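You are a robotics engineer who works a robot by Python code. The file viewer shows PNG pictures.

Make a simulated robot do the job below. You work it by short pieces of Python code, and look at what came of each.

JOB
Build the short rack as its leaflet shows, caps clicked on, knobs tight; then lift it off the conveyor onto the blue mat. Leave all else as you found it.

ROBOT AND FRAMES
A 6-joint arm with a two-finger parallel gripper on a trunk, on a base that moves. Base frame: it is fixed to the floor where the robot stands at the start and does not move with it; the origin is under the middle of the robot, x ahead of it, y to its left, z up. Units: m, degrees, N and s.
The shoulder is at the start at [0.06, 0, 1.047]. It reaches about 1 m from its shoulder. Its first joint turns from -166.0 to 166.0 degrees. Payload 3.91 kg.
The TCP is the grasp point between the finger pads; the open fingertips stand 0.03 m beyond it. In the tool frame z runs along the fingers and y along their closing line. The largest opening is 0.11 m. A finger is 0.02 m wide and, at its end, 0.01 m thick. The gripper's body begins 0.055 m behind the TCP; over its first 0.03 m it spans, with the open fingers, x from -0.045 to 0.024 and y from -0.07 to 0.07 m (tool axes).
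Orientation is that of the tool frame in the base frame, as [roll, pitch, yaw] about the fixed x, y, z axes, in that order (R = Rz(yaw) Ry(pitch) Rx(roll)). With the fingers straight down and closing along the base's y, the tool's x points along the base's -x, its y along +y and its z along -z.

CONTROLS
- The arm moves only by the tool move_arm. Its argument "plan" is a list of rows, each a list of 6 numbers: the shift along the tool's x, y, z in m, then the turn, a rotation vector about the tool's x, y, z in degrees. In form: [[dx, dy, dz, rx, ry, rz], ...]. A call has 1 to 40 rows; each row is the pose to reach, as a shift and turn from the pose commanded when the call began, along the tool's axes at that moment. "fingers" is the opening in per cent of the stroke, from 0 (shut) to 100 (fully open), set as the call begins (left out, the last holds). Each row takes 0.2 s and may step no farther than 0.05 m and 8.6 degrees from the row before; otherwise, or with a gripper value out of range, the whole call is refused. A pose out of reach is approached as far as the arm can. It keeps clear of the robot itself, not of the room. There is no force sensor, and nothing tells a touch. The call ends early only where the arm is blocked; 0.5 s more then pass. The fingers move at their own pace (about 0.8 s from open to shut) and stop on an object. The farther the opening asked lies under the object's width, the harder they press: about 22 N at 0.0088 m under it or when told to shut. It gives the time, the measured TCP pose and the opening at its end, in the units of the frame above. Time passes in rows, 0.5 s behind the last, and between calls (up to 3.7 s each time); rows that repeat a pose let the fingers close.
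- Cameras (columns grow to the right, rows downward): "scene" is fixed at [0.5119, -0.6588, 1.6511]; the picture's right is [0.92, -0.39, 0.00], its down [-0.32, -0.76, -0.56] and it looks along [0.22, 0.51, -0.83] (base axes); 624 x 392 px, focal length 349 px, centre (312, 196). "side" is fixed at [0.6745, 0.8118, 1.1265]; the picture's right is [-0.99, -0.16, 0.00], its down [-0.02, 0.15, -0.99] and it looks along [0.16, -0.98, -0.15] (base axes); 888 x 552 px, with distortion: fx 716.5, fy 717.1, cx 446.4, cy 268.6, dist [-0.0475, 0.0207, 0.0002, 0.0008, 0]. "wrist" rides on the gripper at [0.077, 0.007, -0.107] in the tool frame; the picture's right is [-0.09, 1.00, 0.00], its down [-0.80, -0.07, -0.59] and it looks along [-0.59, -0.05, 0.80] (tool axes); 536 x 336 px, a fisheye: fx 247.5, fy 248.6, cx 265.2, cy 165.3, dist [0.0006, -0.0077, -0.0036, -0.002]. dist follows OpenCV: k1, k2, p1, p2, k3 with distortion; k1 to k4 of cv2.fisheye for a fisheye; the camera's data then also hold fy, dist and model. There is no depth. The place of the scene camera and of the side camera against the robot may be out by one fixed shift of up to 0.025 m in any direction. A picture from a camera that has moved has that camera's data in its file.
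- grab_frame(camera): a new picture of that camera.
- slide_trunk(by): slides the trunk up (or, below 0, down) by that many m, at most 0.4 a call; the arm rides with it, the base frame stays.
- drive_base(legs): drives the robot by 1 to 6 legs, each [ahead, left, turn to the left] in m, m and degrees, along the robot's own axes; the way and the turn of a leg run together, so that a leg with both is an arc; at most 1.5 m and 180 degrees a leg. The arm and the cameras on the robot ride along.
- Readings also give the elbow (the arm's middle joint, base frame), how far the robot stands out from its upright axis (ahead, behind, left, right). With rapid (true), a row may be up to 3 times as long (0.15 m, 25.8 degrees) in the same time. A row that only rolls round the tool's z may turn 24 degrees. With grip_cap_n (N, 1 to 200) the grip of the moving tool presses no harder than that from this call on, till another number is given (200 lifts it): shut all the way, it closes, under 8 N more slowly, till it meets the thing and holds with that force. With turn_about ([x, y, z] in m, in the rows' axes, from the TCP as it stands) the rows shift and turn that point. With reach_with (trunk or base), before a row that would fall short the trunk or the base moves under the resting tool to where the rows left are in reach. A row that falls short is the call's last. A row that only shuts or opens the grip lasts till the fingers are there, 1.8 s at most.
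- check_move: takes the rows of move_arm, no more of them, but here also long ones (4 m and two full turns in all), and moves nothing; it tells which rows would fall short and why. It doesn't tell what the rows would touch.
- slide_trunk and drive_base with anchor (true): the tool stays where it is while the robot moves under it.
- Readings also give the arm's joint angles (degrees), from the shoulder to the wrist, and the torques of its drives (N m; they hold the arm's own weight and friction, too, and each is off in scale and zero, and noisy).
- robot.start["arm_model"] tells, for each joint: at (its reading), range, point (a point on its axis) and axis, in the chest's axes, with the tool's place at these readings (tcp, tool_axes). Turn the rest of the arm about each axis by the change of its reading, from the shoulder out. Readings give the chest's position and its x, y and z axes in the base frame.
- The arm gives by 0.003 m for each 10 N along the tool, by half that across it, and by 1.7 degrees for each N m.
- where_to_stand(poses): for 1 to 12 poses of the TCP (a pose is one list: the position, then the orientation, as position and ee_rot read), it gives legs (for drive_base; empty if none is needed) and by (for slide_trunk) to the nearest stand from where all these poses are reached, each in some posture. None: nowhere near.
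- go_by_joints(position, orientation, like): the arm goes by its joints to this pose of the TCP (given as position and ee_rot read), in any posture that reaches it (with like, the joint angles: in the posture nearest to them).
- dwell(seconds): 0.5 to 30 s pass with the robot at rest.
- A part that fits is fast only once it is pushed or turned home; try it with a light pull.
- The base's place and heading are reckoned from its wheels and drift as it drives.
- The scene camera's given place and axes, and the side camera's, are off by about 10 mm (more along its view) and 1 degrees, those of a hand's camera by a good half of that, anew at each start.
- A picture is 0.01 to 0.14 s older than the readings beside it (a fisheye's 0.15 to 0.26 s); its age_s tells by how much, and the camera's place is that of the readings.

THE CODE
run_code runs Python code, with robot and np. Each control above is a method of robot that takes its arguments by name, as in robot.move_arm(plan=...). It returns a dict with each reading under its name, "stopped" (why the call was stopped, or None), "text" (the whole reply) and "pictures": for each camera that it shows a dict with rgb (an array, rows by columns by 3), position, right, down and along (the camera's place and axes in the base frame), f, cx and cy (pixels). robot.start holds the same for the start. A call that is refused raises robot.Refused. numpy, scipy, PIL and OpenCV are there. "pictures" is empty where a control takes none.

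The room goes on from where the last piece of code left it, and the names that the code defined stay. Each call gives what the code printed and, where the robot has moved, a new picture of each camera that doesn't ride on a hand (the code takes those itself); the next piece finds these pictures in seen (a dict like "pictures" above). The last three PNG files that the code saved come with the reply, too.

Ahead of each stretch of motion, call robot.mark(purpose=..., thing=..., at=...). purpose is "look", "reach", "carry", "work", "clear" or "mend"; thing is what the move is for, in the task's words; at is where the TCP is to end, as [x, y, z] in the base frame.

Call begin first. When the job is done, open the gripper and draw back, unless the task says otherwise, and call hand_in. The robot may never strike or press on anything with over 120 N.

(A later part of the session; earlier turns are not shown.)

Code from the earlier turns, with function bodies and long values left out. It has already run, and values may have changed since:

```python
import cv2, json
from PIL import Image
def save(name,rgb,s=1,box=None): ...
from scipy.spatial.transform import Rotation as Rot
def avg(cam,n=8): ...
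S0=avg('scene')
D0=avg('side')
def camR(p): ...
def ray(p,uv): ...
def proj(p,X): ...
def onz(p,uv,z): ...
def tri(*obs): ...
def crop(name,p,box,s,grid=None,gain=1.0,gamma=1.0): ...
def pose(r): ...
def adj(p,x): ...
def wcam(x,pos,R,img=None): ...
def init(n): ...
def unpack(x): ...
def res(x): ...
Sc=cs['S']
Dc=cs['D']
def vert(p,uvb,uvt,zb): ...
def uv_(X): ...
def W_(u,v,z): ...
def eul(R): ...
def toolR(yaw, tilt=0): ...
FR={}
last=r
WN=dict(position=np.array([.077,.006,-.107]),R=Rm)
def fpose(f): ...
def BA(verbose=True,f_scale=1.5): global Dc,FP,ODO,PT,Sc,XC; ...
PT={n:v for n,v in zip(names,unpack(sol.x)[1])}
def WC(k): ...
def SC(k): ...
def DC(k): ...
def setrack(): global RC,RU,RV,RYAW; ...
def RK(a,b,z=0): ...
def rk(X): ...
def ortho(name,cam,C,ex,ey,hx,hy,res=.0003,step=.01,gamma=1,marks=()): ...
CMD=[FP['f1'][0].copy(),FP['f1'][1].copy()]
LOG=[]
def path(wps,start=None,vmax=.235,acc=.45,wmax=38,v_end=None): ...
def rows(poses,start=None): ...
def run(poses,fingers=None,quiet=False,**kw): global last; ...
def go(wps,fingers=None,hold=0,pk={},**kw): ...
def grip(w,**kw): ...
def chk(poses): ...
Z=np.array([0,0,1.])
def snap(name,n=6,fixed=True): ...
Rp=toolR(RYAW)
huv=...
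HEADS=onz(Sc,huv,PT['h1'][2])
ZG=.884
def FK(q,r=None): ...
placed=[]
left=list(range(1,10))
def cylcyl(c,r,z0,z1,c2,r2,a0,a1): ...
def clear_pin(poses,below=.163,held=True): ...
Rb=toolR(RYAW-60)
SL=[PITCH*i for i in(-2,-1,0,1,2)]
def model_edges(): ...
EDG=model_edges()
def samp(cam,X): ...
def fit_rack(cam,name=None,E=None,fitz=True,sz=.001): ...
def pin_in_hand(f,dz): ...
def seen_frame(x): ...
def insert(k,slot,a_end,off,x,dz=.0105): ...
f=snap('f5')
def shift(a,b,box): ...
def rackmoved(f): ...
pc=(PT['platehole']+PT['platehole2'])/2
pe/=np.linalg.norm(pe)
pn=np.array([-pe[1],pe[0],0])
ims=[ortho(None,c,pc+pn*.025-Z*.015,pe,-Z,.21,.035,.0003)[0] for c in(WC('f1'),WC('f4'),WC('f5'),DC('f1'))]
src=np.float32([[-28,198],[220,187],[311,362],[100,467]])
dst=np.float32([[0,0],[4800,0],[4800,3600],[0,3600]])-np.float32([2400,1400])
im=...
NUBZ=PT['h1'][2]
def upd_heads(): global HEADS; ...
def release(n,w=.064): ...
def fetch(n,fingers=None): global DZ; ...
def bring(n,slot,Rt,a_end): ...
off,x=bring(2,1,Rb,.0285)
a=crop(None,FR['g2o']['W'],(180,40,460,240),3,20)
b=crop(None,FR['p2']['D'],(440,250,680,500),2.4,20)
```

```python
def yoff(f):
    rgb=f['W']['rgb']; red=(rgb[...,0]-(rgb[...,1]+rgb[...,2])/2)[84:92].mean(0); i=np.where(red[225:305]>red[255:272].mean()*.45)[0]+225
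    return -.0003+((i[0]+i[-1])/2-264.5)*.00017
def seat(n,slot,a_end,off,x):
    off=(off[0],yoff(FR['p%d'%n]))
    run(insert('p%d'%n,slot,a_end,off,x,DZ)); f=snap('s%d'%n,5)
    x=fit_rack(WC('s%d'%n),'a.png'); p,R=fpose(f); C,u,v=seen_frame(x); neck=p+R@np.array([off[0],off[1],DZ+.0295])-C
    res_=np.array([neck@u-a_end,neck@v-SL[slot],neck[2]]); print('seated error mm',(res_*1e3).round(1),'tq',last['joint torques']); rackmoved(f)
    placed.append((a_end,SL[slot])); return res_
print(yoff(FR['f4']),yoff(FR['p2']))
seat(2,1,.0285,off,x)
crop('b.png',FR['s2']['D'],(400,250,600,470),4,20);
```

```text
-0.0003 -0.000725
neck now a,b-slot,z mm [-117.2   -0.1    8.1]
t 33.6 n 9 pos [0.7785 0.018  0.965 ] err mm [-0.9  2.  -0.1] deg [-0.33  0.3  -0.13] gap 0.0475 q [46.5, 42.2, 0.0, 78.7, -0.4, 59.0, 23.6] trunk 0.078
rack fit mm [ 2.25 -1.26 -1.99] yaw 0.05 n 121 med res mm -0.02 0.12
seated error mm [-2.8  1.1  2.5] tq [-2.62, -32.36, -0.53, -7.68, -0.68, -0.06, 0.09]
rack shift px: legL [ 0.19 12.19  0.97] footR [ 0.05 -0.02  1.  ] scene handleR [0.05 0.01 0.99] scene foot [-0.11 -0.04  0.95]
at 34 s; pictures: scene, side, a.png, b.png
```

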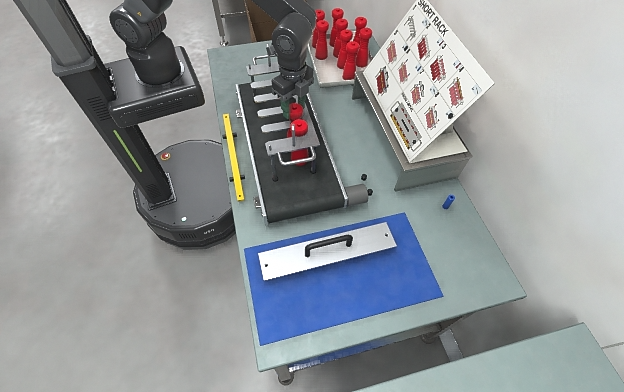

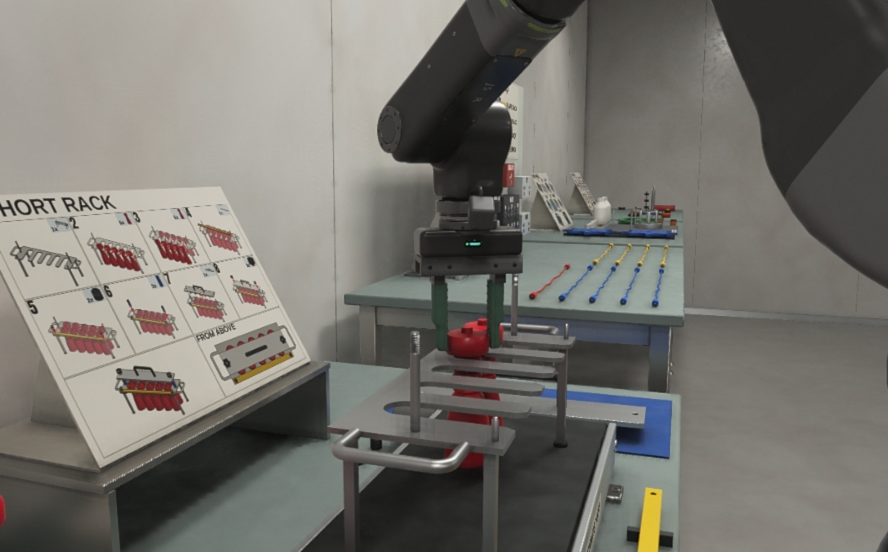

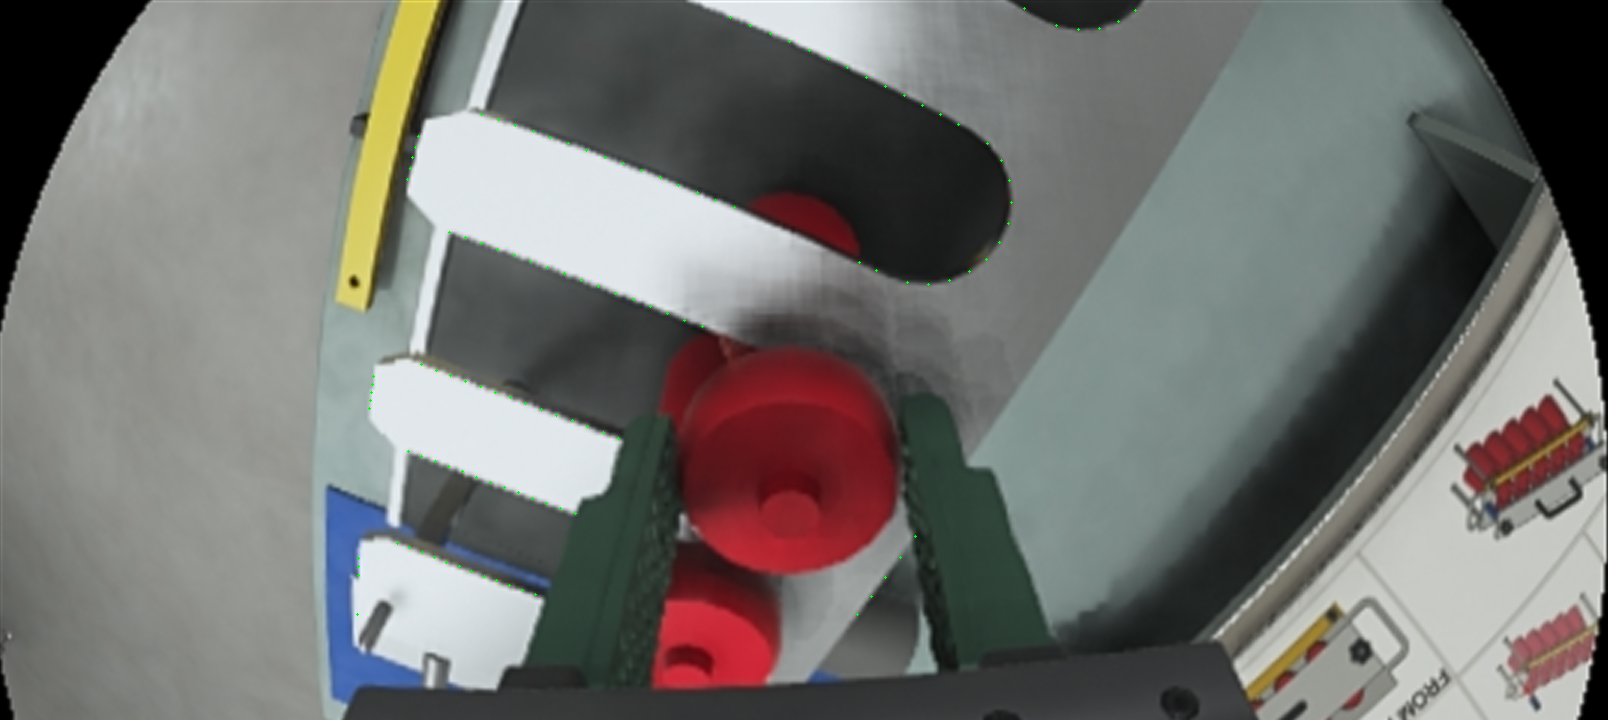

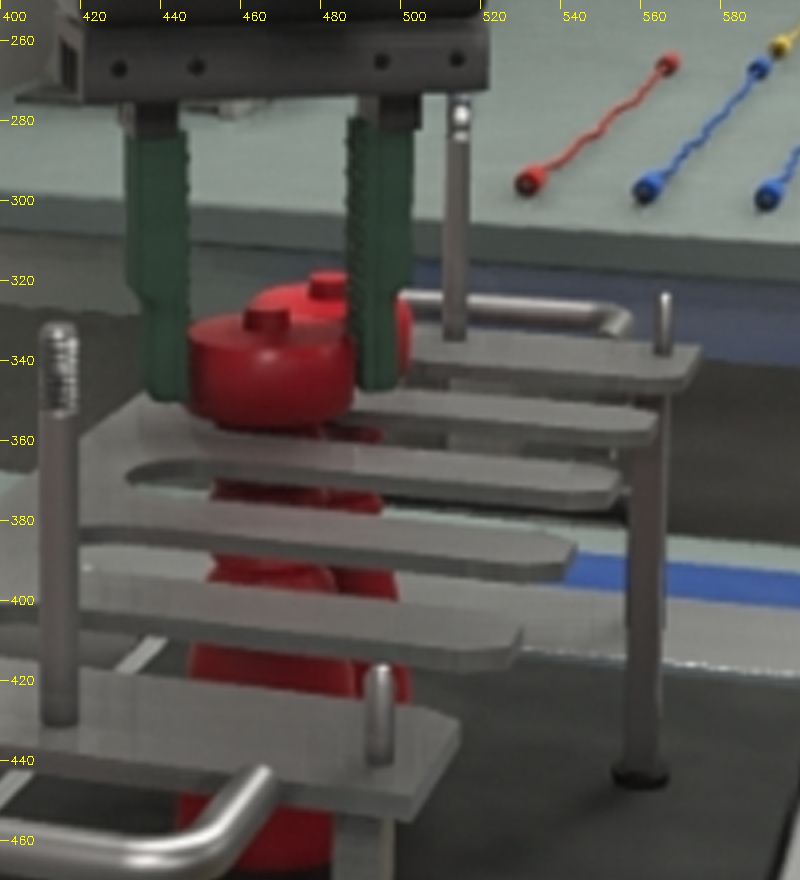

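```python
def on_b(cam,uv,b):
    d=ray(cam,uv)[0]; t=(b-(cam['position']-RC)@RV)/(d@RV); return rk(cam['position']+t*d)
print(on_b(Dc,(466.7,327.6),SL[1]),on_b(Dc,(482.3,318.8),SL[0]))
print(rk(fpose(FR['s2'])[0]))
for k in('f5','p2','s2'):
    f=FR[k]; Rc=Rot.from_matrix(camR(f['W']).T@WN['R']).as_matrix(); pc=f['W']['position']-Rc@WN['position']
    print(k,rk(f['r']['position']),rk(pc),rk(f['cmd'][0]),rk(FK(f['r']['joint angles'],f['r'])[0]),Rot.from_matrix(Rc@f['cmd'][1].T).as_rotvec(degrees=True))
ims=[]
for k,s in(('s2',1),('f5',0)):
    ims.append(ortho(None,DC(k),RK(0,SL[s],.02),-RU,-Z,.09,.04,.00015)[0])
Image.fromarray(np.vstack(ims)).save('a.png')
ortho('b.png',WC('s2'),RK(0,-.06,0),RV,RU,.12,.09,.0002,marks=[(b+.06,.0285,.0175) for b in SL]);
```

```text
[ 0.028  -0.0622  0.0305] [ 0.0272 -0.1244  0.028 ]
[ 0.0272 -0.0591  0.0381]
f5 [ 0.0254 -0.125   0.0406] [ 0.0263 -0.1232  0.0398] [ 0.0265 -0.1252  0.0402] [ 0.0244 -0.123   0.0419] [0.062  0.0971 0.1476]
p2 [-0.1203 -0.0596  0.0458] [-0.1193 -0.0595  0.0455] [-0.118  -0.0612  0.0456] [-0.1203 -0.0589  0.0456] [-0.0528  0.2453  0.0172]
s2 [ 0.0266 -0.059   0.0379] [ 0.0279 -0.0592  0.0382] [ 0.0277 -0.0608  0.038 ] [ 0.0262 -0.0586  0.0383] [-0.2424  0.2994 -0.0441]
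at 34 s; pictures: a.png, b.png
```

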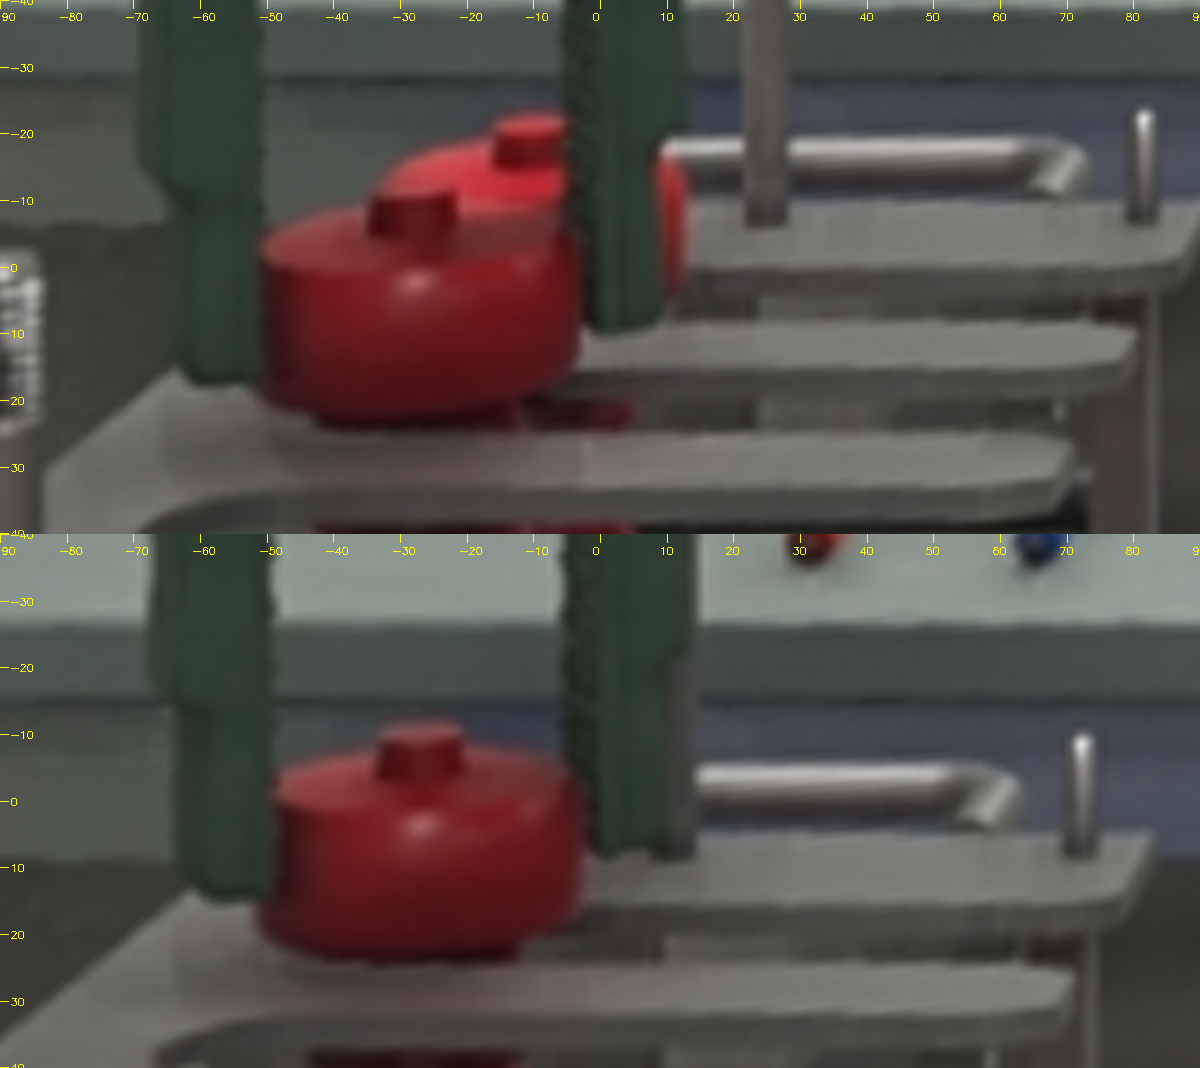

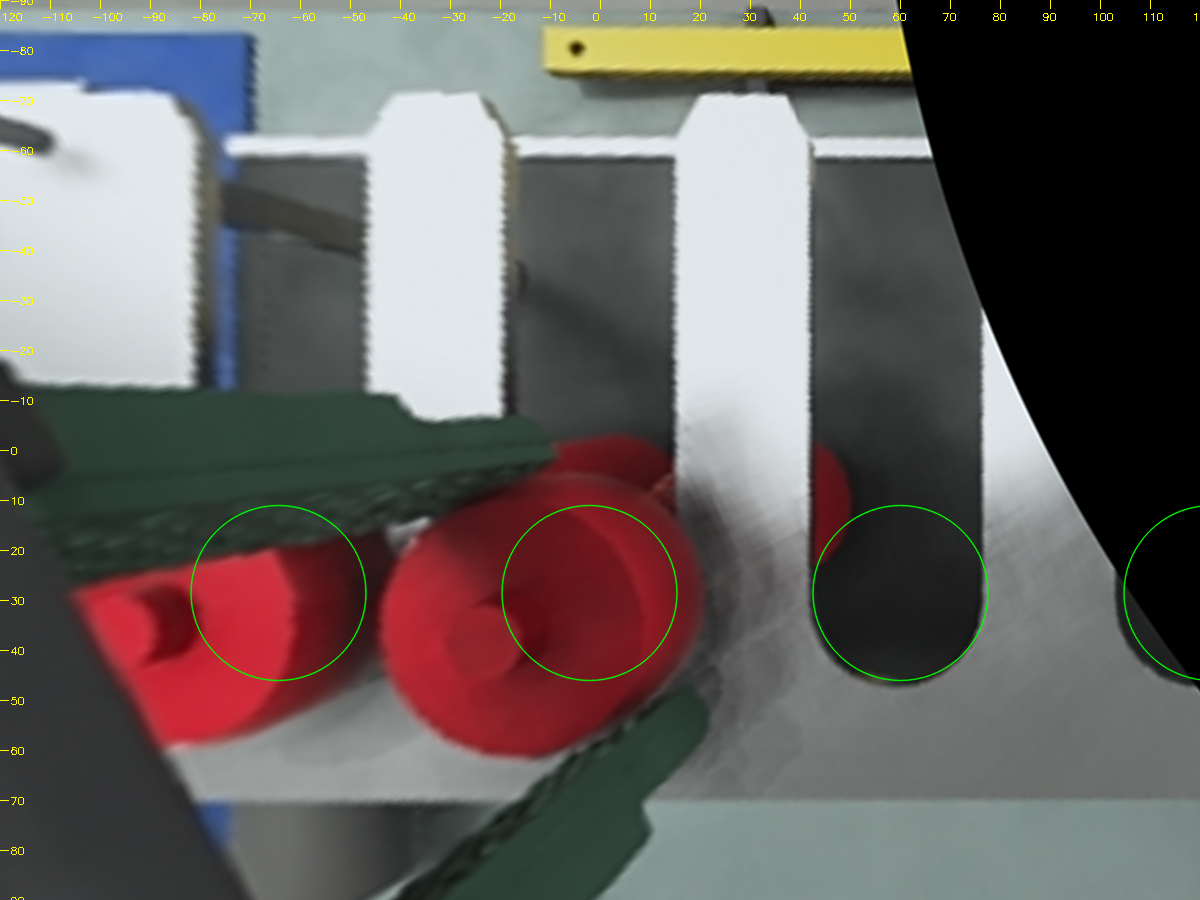

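```python
CMD[0]=CMD[0]+np.array([-.001,.0018,.0002])   # my estimate of the commanded pose, re-centred on the readings
EDG[EDG[:,2]==-1,0]=np.where(np.isclose(EDG[EDG[:,2]==-1,0],-.0748),-.0738,EDG[EDG[:,2]==-1,0])
def insert(k,slot,a_end,off,x,dz=.0105):
    p,R=FP[k] if k in FP else fpose(FR[k]); C,u,v=seen_frame(x)
    neck=p+R@np.array([off[0],off[1],dz+.0295]); d=CMD[0]-neck
    T=lambda a,z:C+a*u+SL[slot]*v+z*Z+d
    print('neck now a,b-slot,z mm',np.round(1e3*np.array([(neck-C)@u,(neck-C)@v-SL[slot],(neck-C)[2]]),1))
    ae=a_end+.0008
    return path([(T(-.106,.003),None,.008,.08),(T(ae,.003),None,.003,.10),(T(ae,-.001),None,0,.03)])
def cycle(n,slot,Rt,a_end,w=.064):
    release(n-1,w); fetch(n); off,x=bring(n,slot,Rt,a_end)
    assert abs(off[0])<.006 and np.abs(x[:3]).max()<.005
    seat(n,slot,a_end,off,x)
    a=crop(None,FR['g%do'%n]['W'],(180,40,460,240),3,20); b=crop(None,FR['s%d'%n]['D'],(370,250,610,500),2.4,20)
    Image.fromarray(np.hstack([a,b])).save('b.png')
cycle(3,2,Rb,.0285)
```

```text
22 [(-0.0297, 'hung1'), (-0.0047, 'hung0'), (0.0082, 'plate'), (0.0673, 'studR')]
t 39.9 n 22 pos [1.0914 0.4919 0.8836] err mm [ 0.3  0.  -0.4] deg [-0.05  0.31 -0.11] gap 0.0645 q [-9.0, 59.4, 0.0, 59.7, -0.1, 61.1, 18.9] trunk 0.078
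gap 0.0476 dz 0.0077
26 1.19 [(0.018, 'plate'), (0.0229, 'studL'), (0.0245, 'tray3'), (0.0278, 'tray6')] every row is in reach
t 47.5 n 26 pos [0.6453 0.1002 0.9739] err mm [-0.  -0.1  1.6] deg [-0.09 -0.04  0.07] gap 0.0476 q [52.2, 27.3, 0.0, 103.4, -0.2, 49.2, 17.6] trunk 0.078
in hand 189.9 64.0 -2.0 -1.6 gap 0.0476
rack fit mm [-1.44  1.11  0.86] yaw -0.03 n 166 med res mm -0.06 0.21
neck now a,b-slot,z mm [-114.5   -1.9    9.2]
t 49.8 n 9 pos [0.7888 0.0792 0.9633] err mm [1.2 0.1 1.2] deg [-0.09 -0.04  0.07] gap 0.0476 q [40.9, 38.3, 0.0, 86.5, -0.2, 55.1, 28.9] trunk 0.078
rack fit mm [0.68 0.75 0.61] yaw -0.24 n 120 med res mm -0.0 0.1
seated error mm [-0.8  0.3 -1. ] tq [-2.17, -29.77, -0.21, -7.31, -1.07, 0.05, 0.17]
rack shift px: legL [ 0.4  -2.57  0.96] footR [ 0.05 -0.06  0.99] scene handleR [ 0.06 -0.02  0.99] scene foot [-0.1  -0.08  0.95]
at 50 s; pictures: scene, side, a.png, b.png
```

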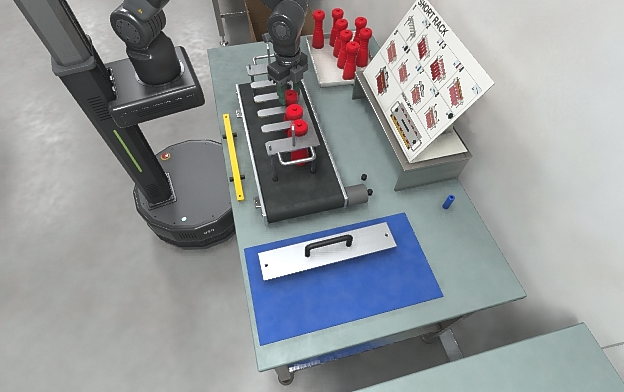

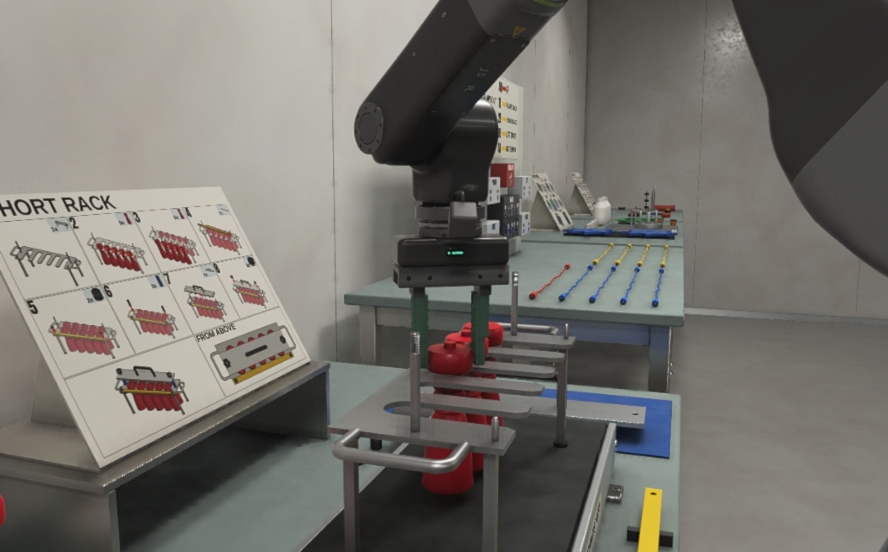

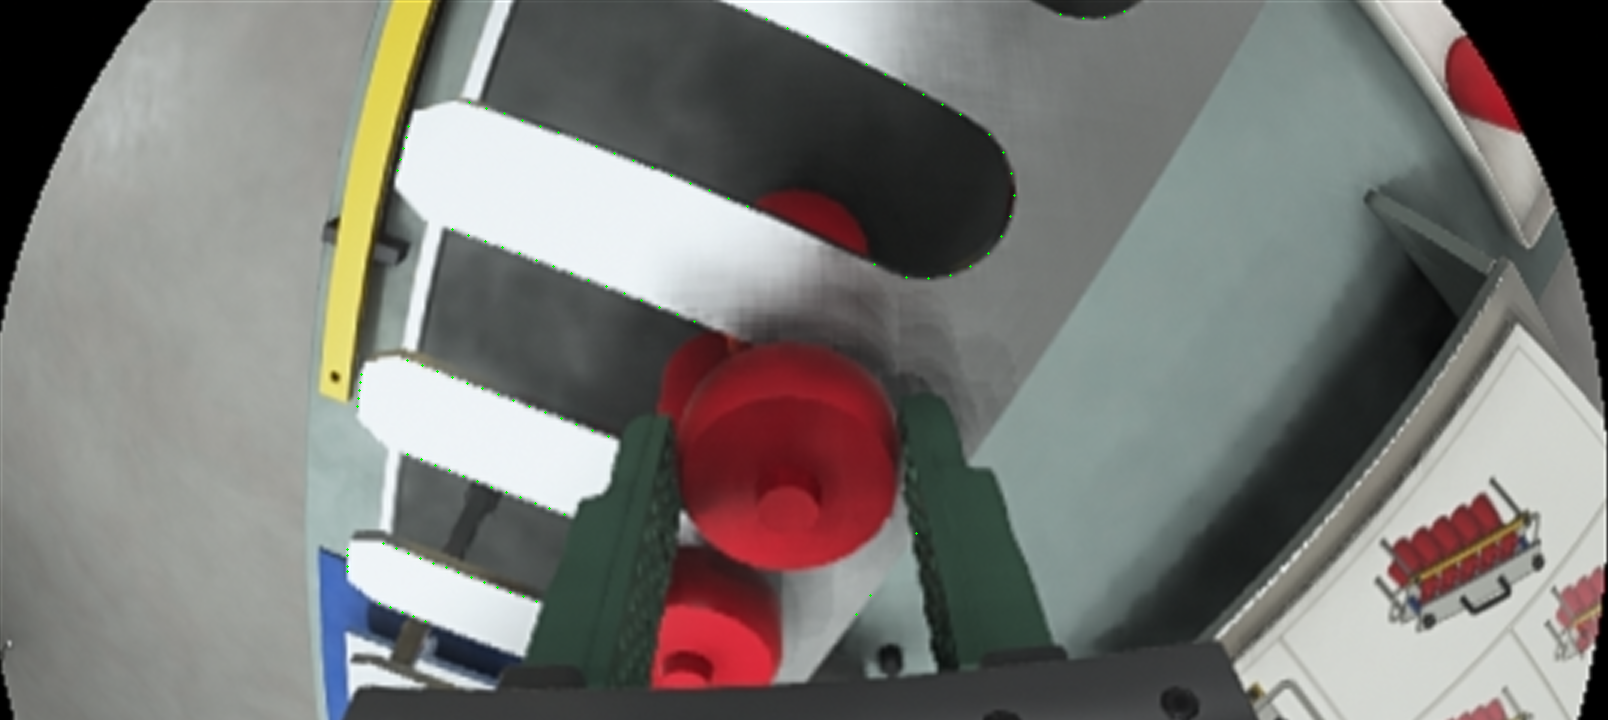

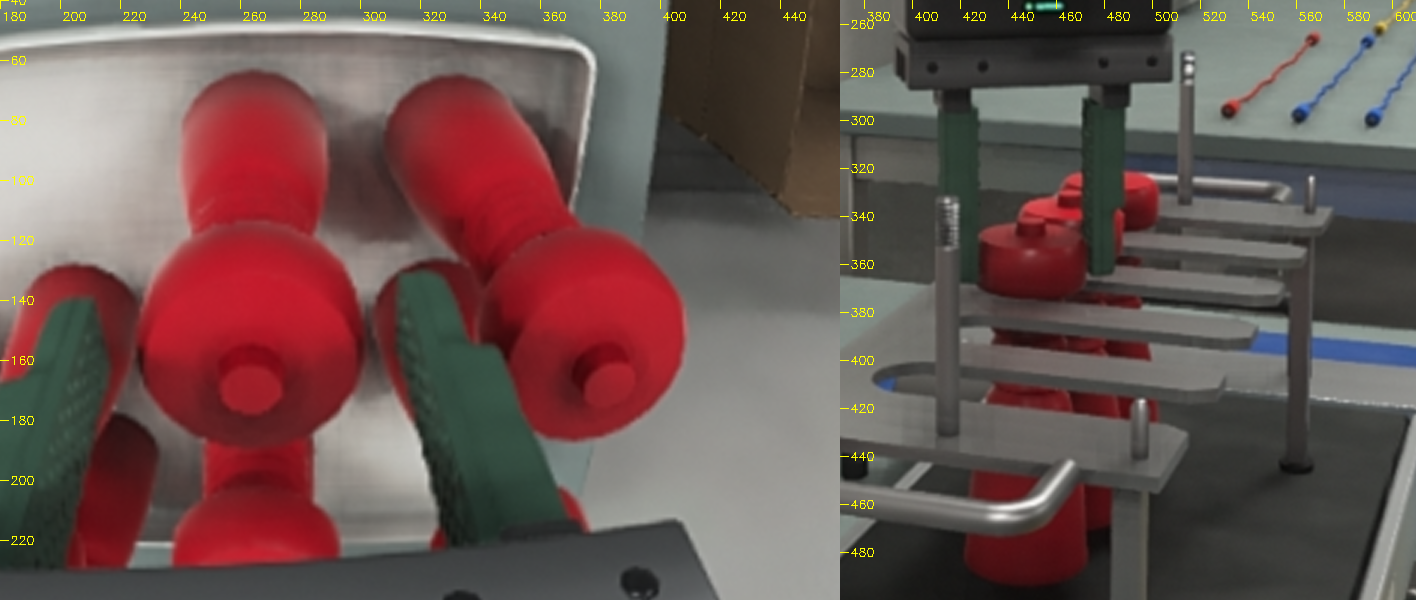

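```python
HEADS=HEADS+RU*.0012
cycle(4,3,Rb,.0285)
```

```text
22 [(-0.0329, 'hung2'), (-0.005, 'hung1'), (0.005, 'plate'), (0.0543, 'studL')]
t 56.1 n 22 pos [1.1102 0.5639 0.8821] err mm [ 1.1 -1.4 -1.9] deg [-0.03  0.41 -0.01] gap 0.0636 q [-14.8, 62.7, 0.0, 52.9, 0.0, 64.7, 24.7] trunk 0.078
gap 0.0479 dz 0.006
26 1.19 [(0.018, 'plate'), (0.0252, 'studL'), (0.0272, 'tray7'), (0.0583, 'tray6')] every row is in reach
t 63.8 n 26 pos [0.6534 0.1592 0.9714] err mm [-1.9 -2.5  0.8] deg [ 0.21  0.29 -0.03] gap 0.0479 q [45.1, 23.1, 0.0, 110.7, -0.1, 46.4, 24.7] trunk 0.078
in hand 192.1 63.7 -2.4 -0.8 gap 0.0479
rack fit mm [-3.34  1.17  0.79] yaw -0.04 n 142 med res mm 0.01 0.21
neck now a,b-slot,z mm [-114.5   -4.6    8. ]
t 66.1 n 9 pos [0.7987 0.141  0.9616] err mm [ 0.8 -2.2  0. ] deg [-0.13  0.06 -0.03] gap 0.0479 q [34.1, 34.7, 0.0, 93.2, -0.3, 52.0, 35.9] trunk 0.078
rack fit mm [-0.2   0.73 -0.78] yaw -0.16 n 112 med res mm 0.0 0.15
seated error mm [-1.   1.2  0. ] tq [-4.16, -26.5, -0.71, -6.32, -0.05, -0.15, 0.2]
rack shift px: legL [ 0.18 10.18  0.97] footR [ 0.05 -0.05  0.99] scene handleR [0.05 0.   0.99] scene foot [-0.14 -0.08  0.96]
at 66 s; pictures: scene, side, a.png, b.png
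```

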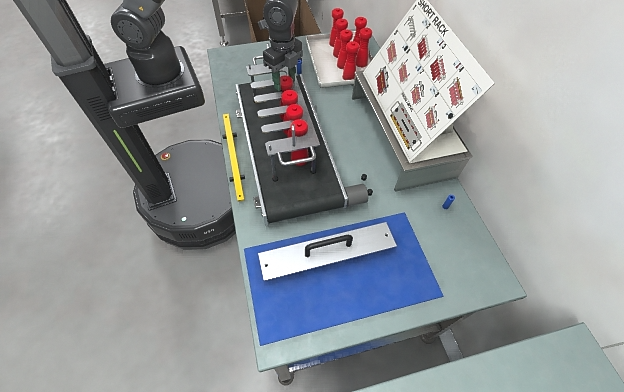

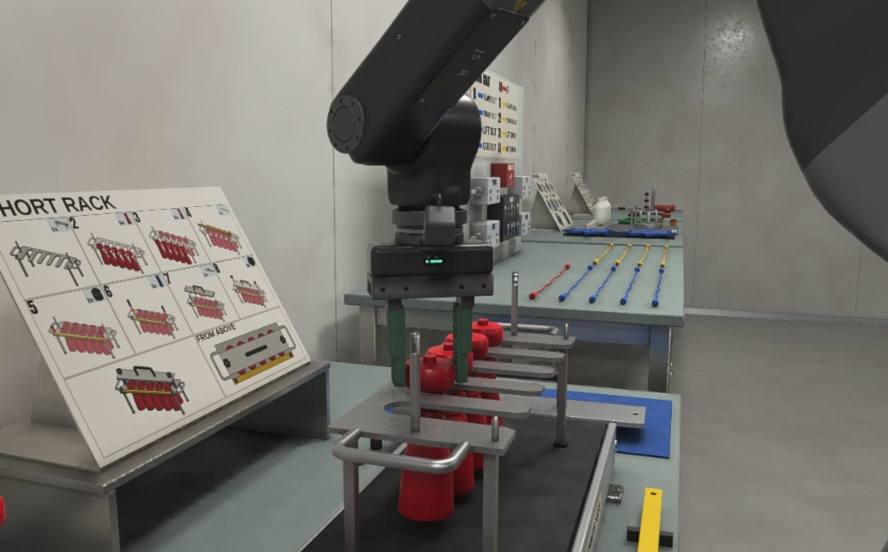

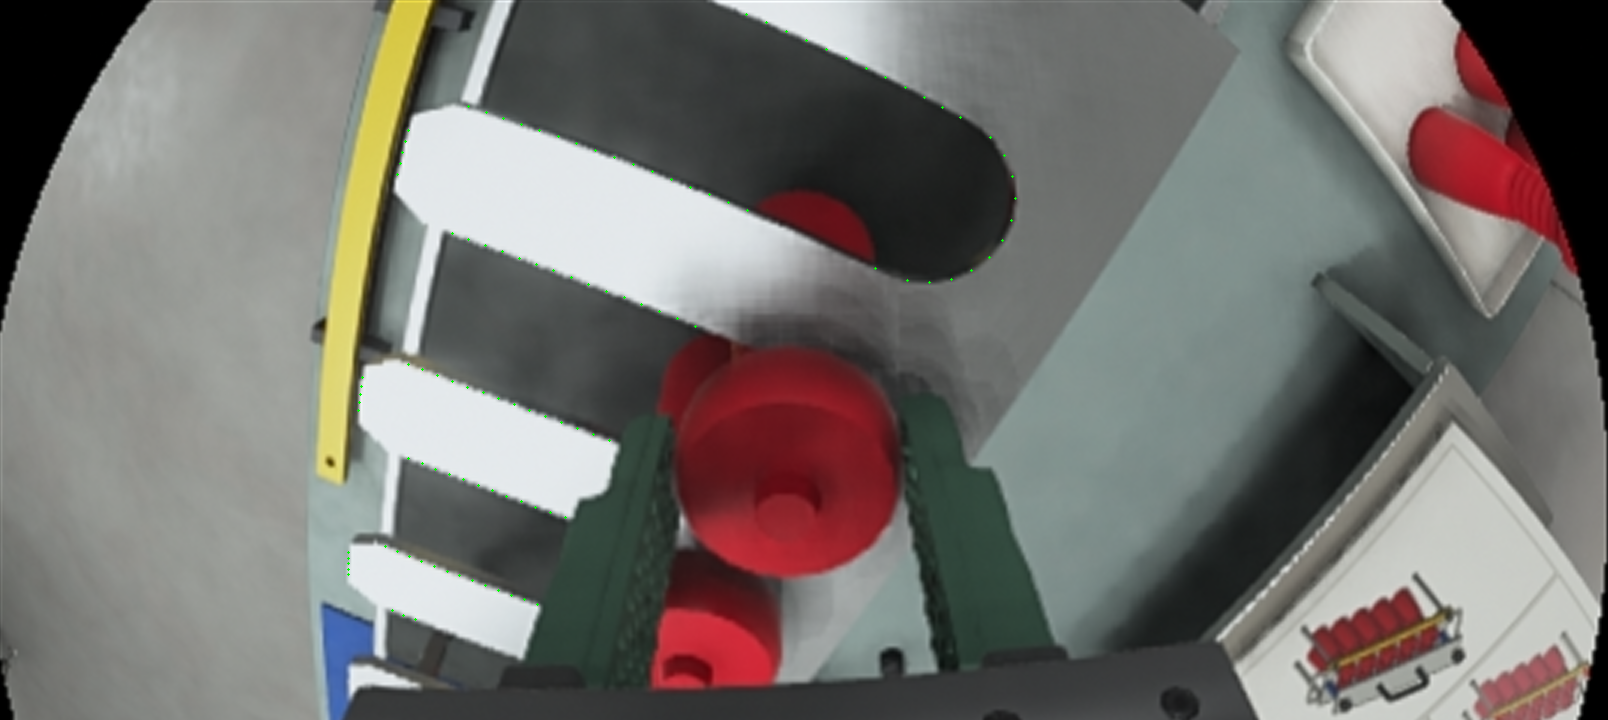

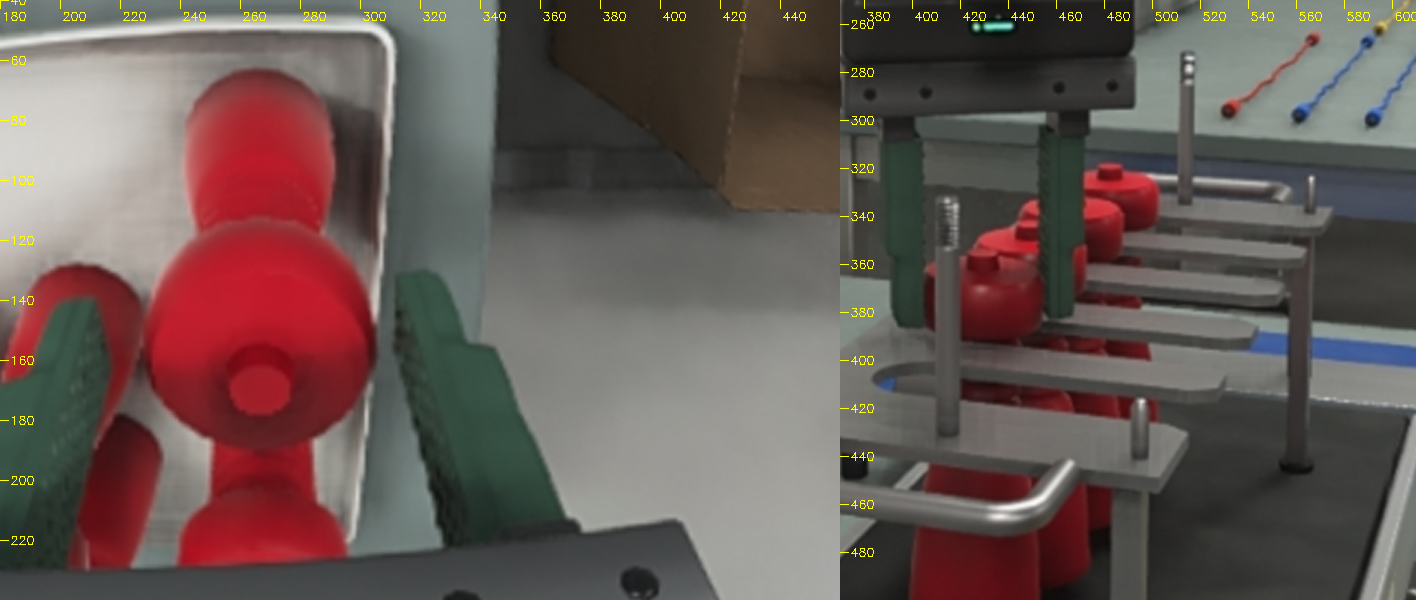

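```python
ZG=.886
def recentre(k=.5):
    CMD[0]=CMD[0]+k*LOG[-1][3]
recentre(.6)
cycle(5,4,Rb,.0285)
for k in('g2o','g3o','g4o','g5o'):
    pass
ortho('c.png',WC('g5o'),np.array([1.18,.42,NUBZ]),RV,RU,.17,.09,.00025,marks=[((h-[1.18,.42,0])@RV,(h-[1.18,.42,0])@RU,.0065) for h in HEADS[4:]]);
```

```text
18 [(-0.0334, 'hung3'), (-0.0035, 'hung2'), (0.0045, 'plate'), (0.0521, 'studL')]
t 71.7 n 18 pos [1.1379 0.3238 0.887 ] err mm [0.  0.5 1. ] deg [-0.28  0.15 -0.41] gap 0.0638 q [5.5, 66.2, 0.0, 44.4, -0.3, 69.4, 4.8] trunk 0.078
gap 0.0469 dz 0.0105
24 1.19 [(0.018, 'plate'), (0.0202, 'studL'), (0.0282, 'tray5'), (0.0408, 'pinL')] every row is in reach
t 78.2 n 24 pos [0.6661 0.2236 0.9757] err mm [0.9 0.5 0.6] deg [-0.04  0.09  0.07] gap 0.0469 q [35.0, 18.1, 0.0, 117.0, -0.1, 45.1, 34.7] trunk 0.078
in hand 184.8 61.4 0.1 0.7 gap 0.0469
rack fit mm [-4.25  3.25  1.76] yaw -0.19 n 68 med res mm 0.02 0.22
neck now a,b-slot,z mm [-113.5   -2.3    7.3]
t 80.5 n 9 pos [0.8061 0.2028 0.9656] err mm [-0.4  0.7 -1.2] deg [-0.16  0.15  0.17] gap 0.0469 q [26.7, 31.3, 0.0, 98.3, -0.2, 50.4, 43.0] trunk 0.078
rack fit mm [ 0.1   2.58 -0.13] yaw -0.07 n 104 med res mm 0.18 0.27
seated error mm [-5.   0.7 -1. ] tq [-2.19, -24.54, -0.53, -6.42, -0.52, -0.03, 0.14]
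rack shift px: legL [ 0.18 10.06  0.98] footR [ 0.04 -0.06  0.99] scene handleR [0.03 0.01 0.99] scene foot [-0.09 -0.07  0.96]
at 80 s; pictures: scene, side, a.png, b.png, c.png
```

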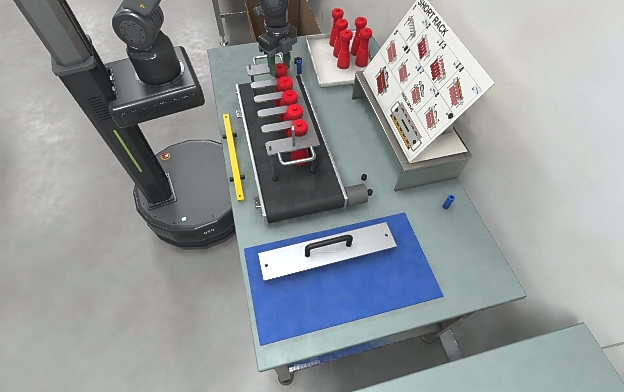

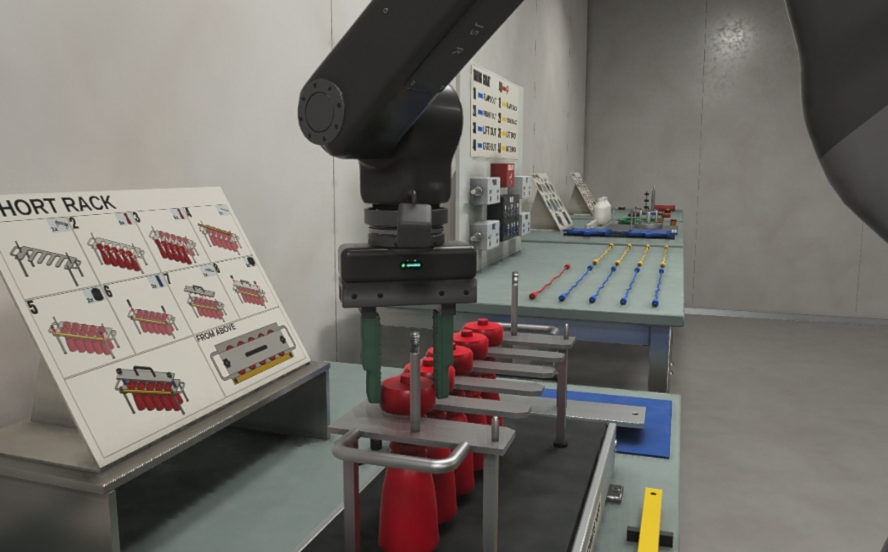

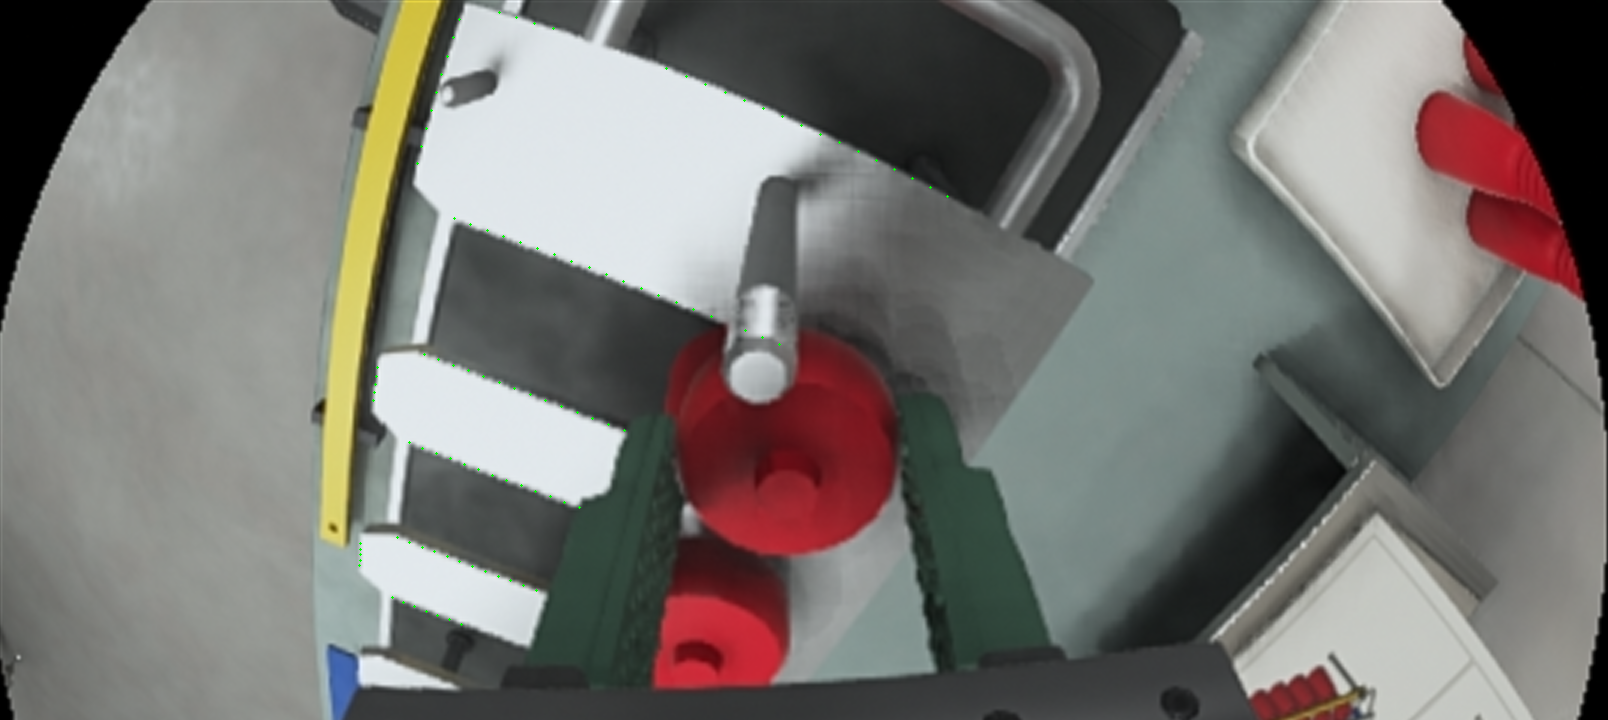

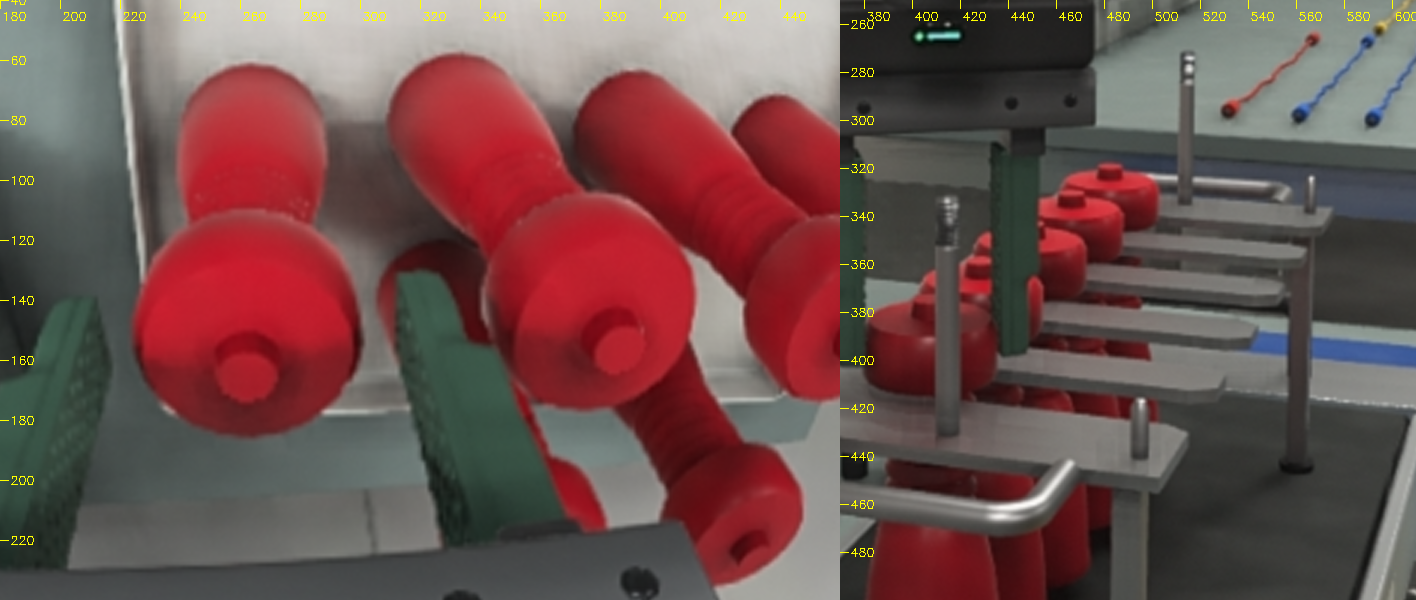

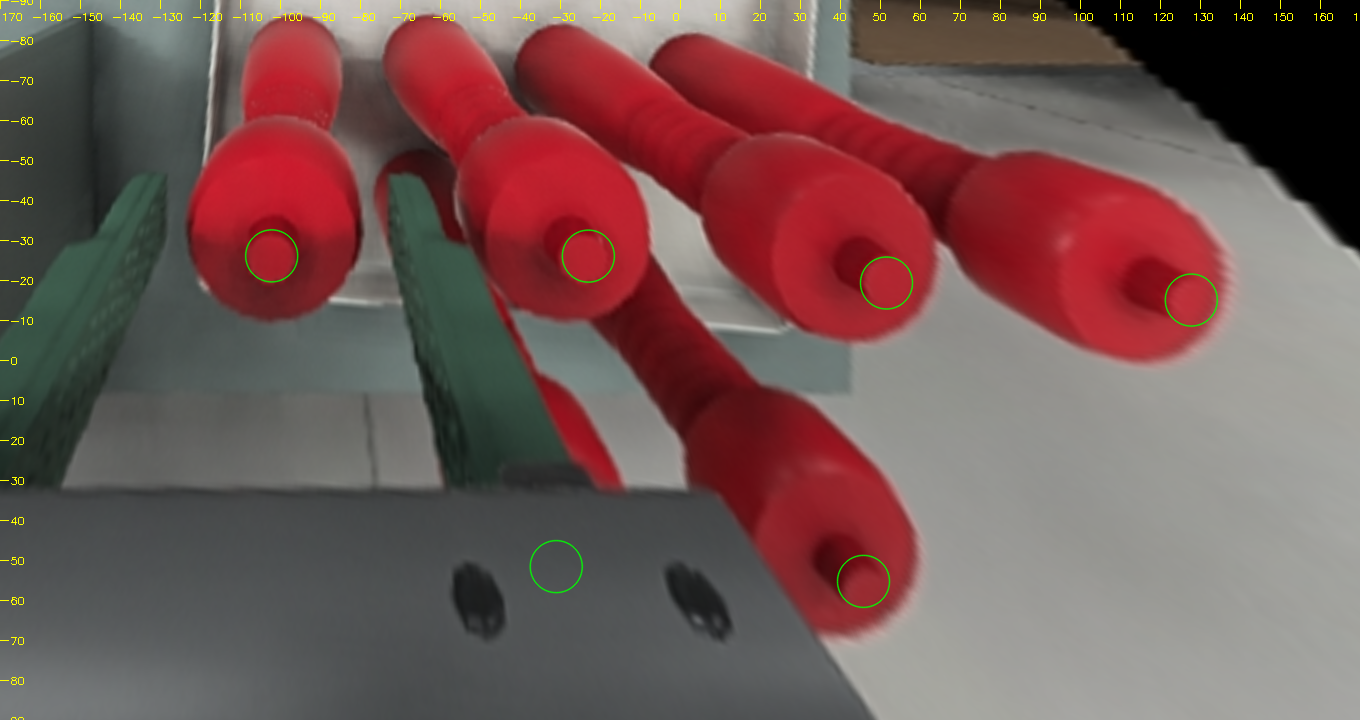

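```python
ims=[ortho(None,DC('s5'),RK(0,SL[s],.02),-RU,-Z,.09,.03,.00015,marks=[(-.0285,-.008)])[0] for s in(4,3,2)]
Image.fromarray(np.vstack(ims)).save('a.png'); print(rk(fpose(FR['s5'])[0]))
```

```text
[0.0245 0.1277 0.0388]
at 80 s; pictures: a.png
```

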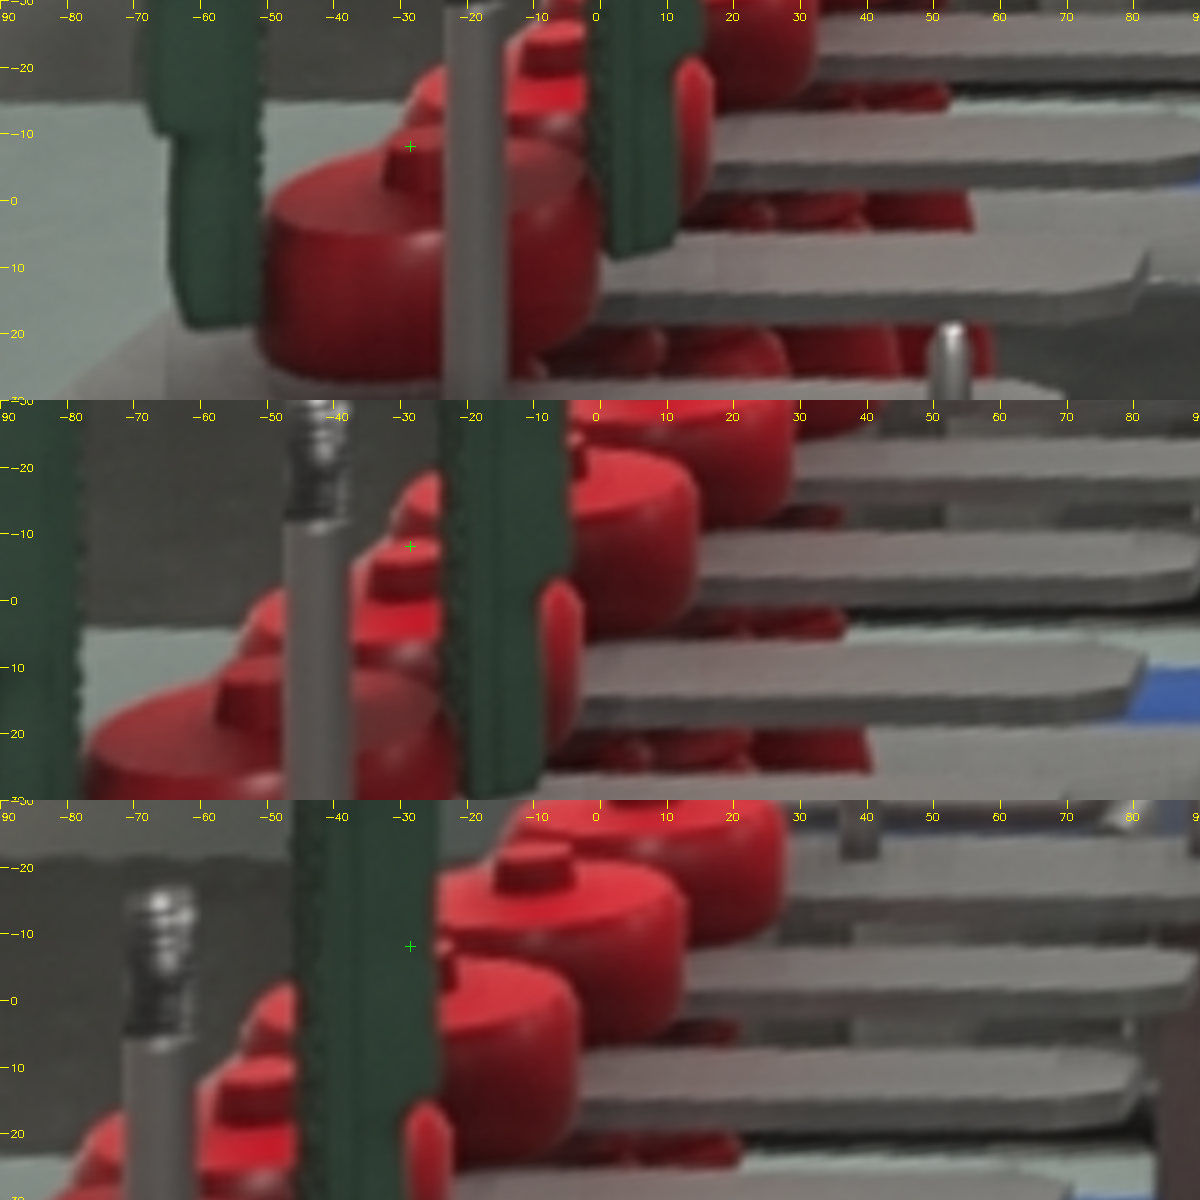

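```python
robot.mark(purpose='carry',thing='red pin 5',at=(CMD[0]+RU*.003).round(4).tolist())
run([(CMD[0]+RU*.0016+Z*.0004,CMD[1]),(CMD[0]+RU*.0032,CMD[1])])
_ins=insert
def insert(k,slot,a_end,off,x,dz=.0105):
    x=x.copy(); x[0]=-.0008; x[3]*=.5   # depth along the slot is better known from the side camera
    return _ins(k,slot,a_end,off,x,dz)
Rf=toolR(RYAW-42.5); AF=-.027
HEADS[5:]-=RU*.0005
cycle(6,0,Rf,AF)
ims=[ortho(None,DC('s6'),RK(0,SL[s],.02),-RU,-Z,.09,.03,.00015,marks=[(-.0285,-.008),(.027,-.008)])[0] for s in(4,0)]
Image.fromarray(np.vstack(ims)).save('c.png')
```

```text
t 81.3 n 2 pos [0.8089 0.2008 0.9665] err mm [-0.7 -0.7 -0.3] deg [0.08 0.35 0.17] gap 0.0469 q [26.7, 31.5, 0.0, 97.9, -0.3, 50.9, 43.1] trunk 0.078
18 [(-0.0282, 'hung4'), (-0.005, 'hung3'), (0.0034, 'studL'), (0.0097, 'plate')]
t 86.2 n 18 pos [1.1491 0.4    0.8849] err mm [-1.  -1.5 -1.1] deg [-0.1   0.02 -0.11] gap 0.0639 q [-0.8, 66.5, 0.0, 43.9, -0.1, 69.6, 10.8] trunk 0.078
gap 0.0477 dz 0.0088
26 1.15 [(0.018, 'plate'), (0.0232, 'hung2'), (0.0232, 'hung3'), (0.0232, 'hung4')] every row is in reach
t 93.7 n 26 pos [ 0.6242 -0.0216  0.9743] err mm [-1.3  0.9  0.9] deg [ 0.17  0.26 -0.22] gap 0.0477 q [63.1, 37.4, 0.0, 85.7, -0.2, 57.0, -10.5] trunk 0.078
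in hand 187.3 62.7 -0.7 -0.4 gap 0.0477
rack fit mm [-2.48 -1.26  0.94] yaw -0.05 n 65 med res mm 0.06 0.17
neck now a,b-slot,z mm [-119.2    2.3    8.1]
t 96.0 n 7 pos [ 0.7135 -0.038   0.9654] err mm [-3.5  1.7  1.1] deg [ 0.17  0.26 -0.22] gap 0.0477 q [55.6, 43.7, 0.0, 75.7, -0.1, 60.8, -3.0] trunk 0.078
rack fit mm [-3.99 -0.68  0.24] yaw 0.07 n 60 med res mm 0.01 0.09
seated error mm [2.8 0.  0.5] tq [-1.91, -33.5, -0.61, -7.97, -1.18, 0.02, 0.11]
rack shift px: legL [ 0.29 -0.52  0.97] footR [ 0.07 -0.1   0.98] scene handleR [0.06 0.01 0.99] scene foot [-0.   -0.01  0.87]
at 96 s; pictures: scene, side, a.png, b.png, c.png
```

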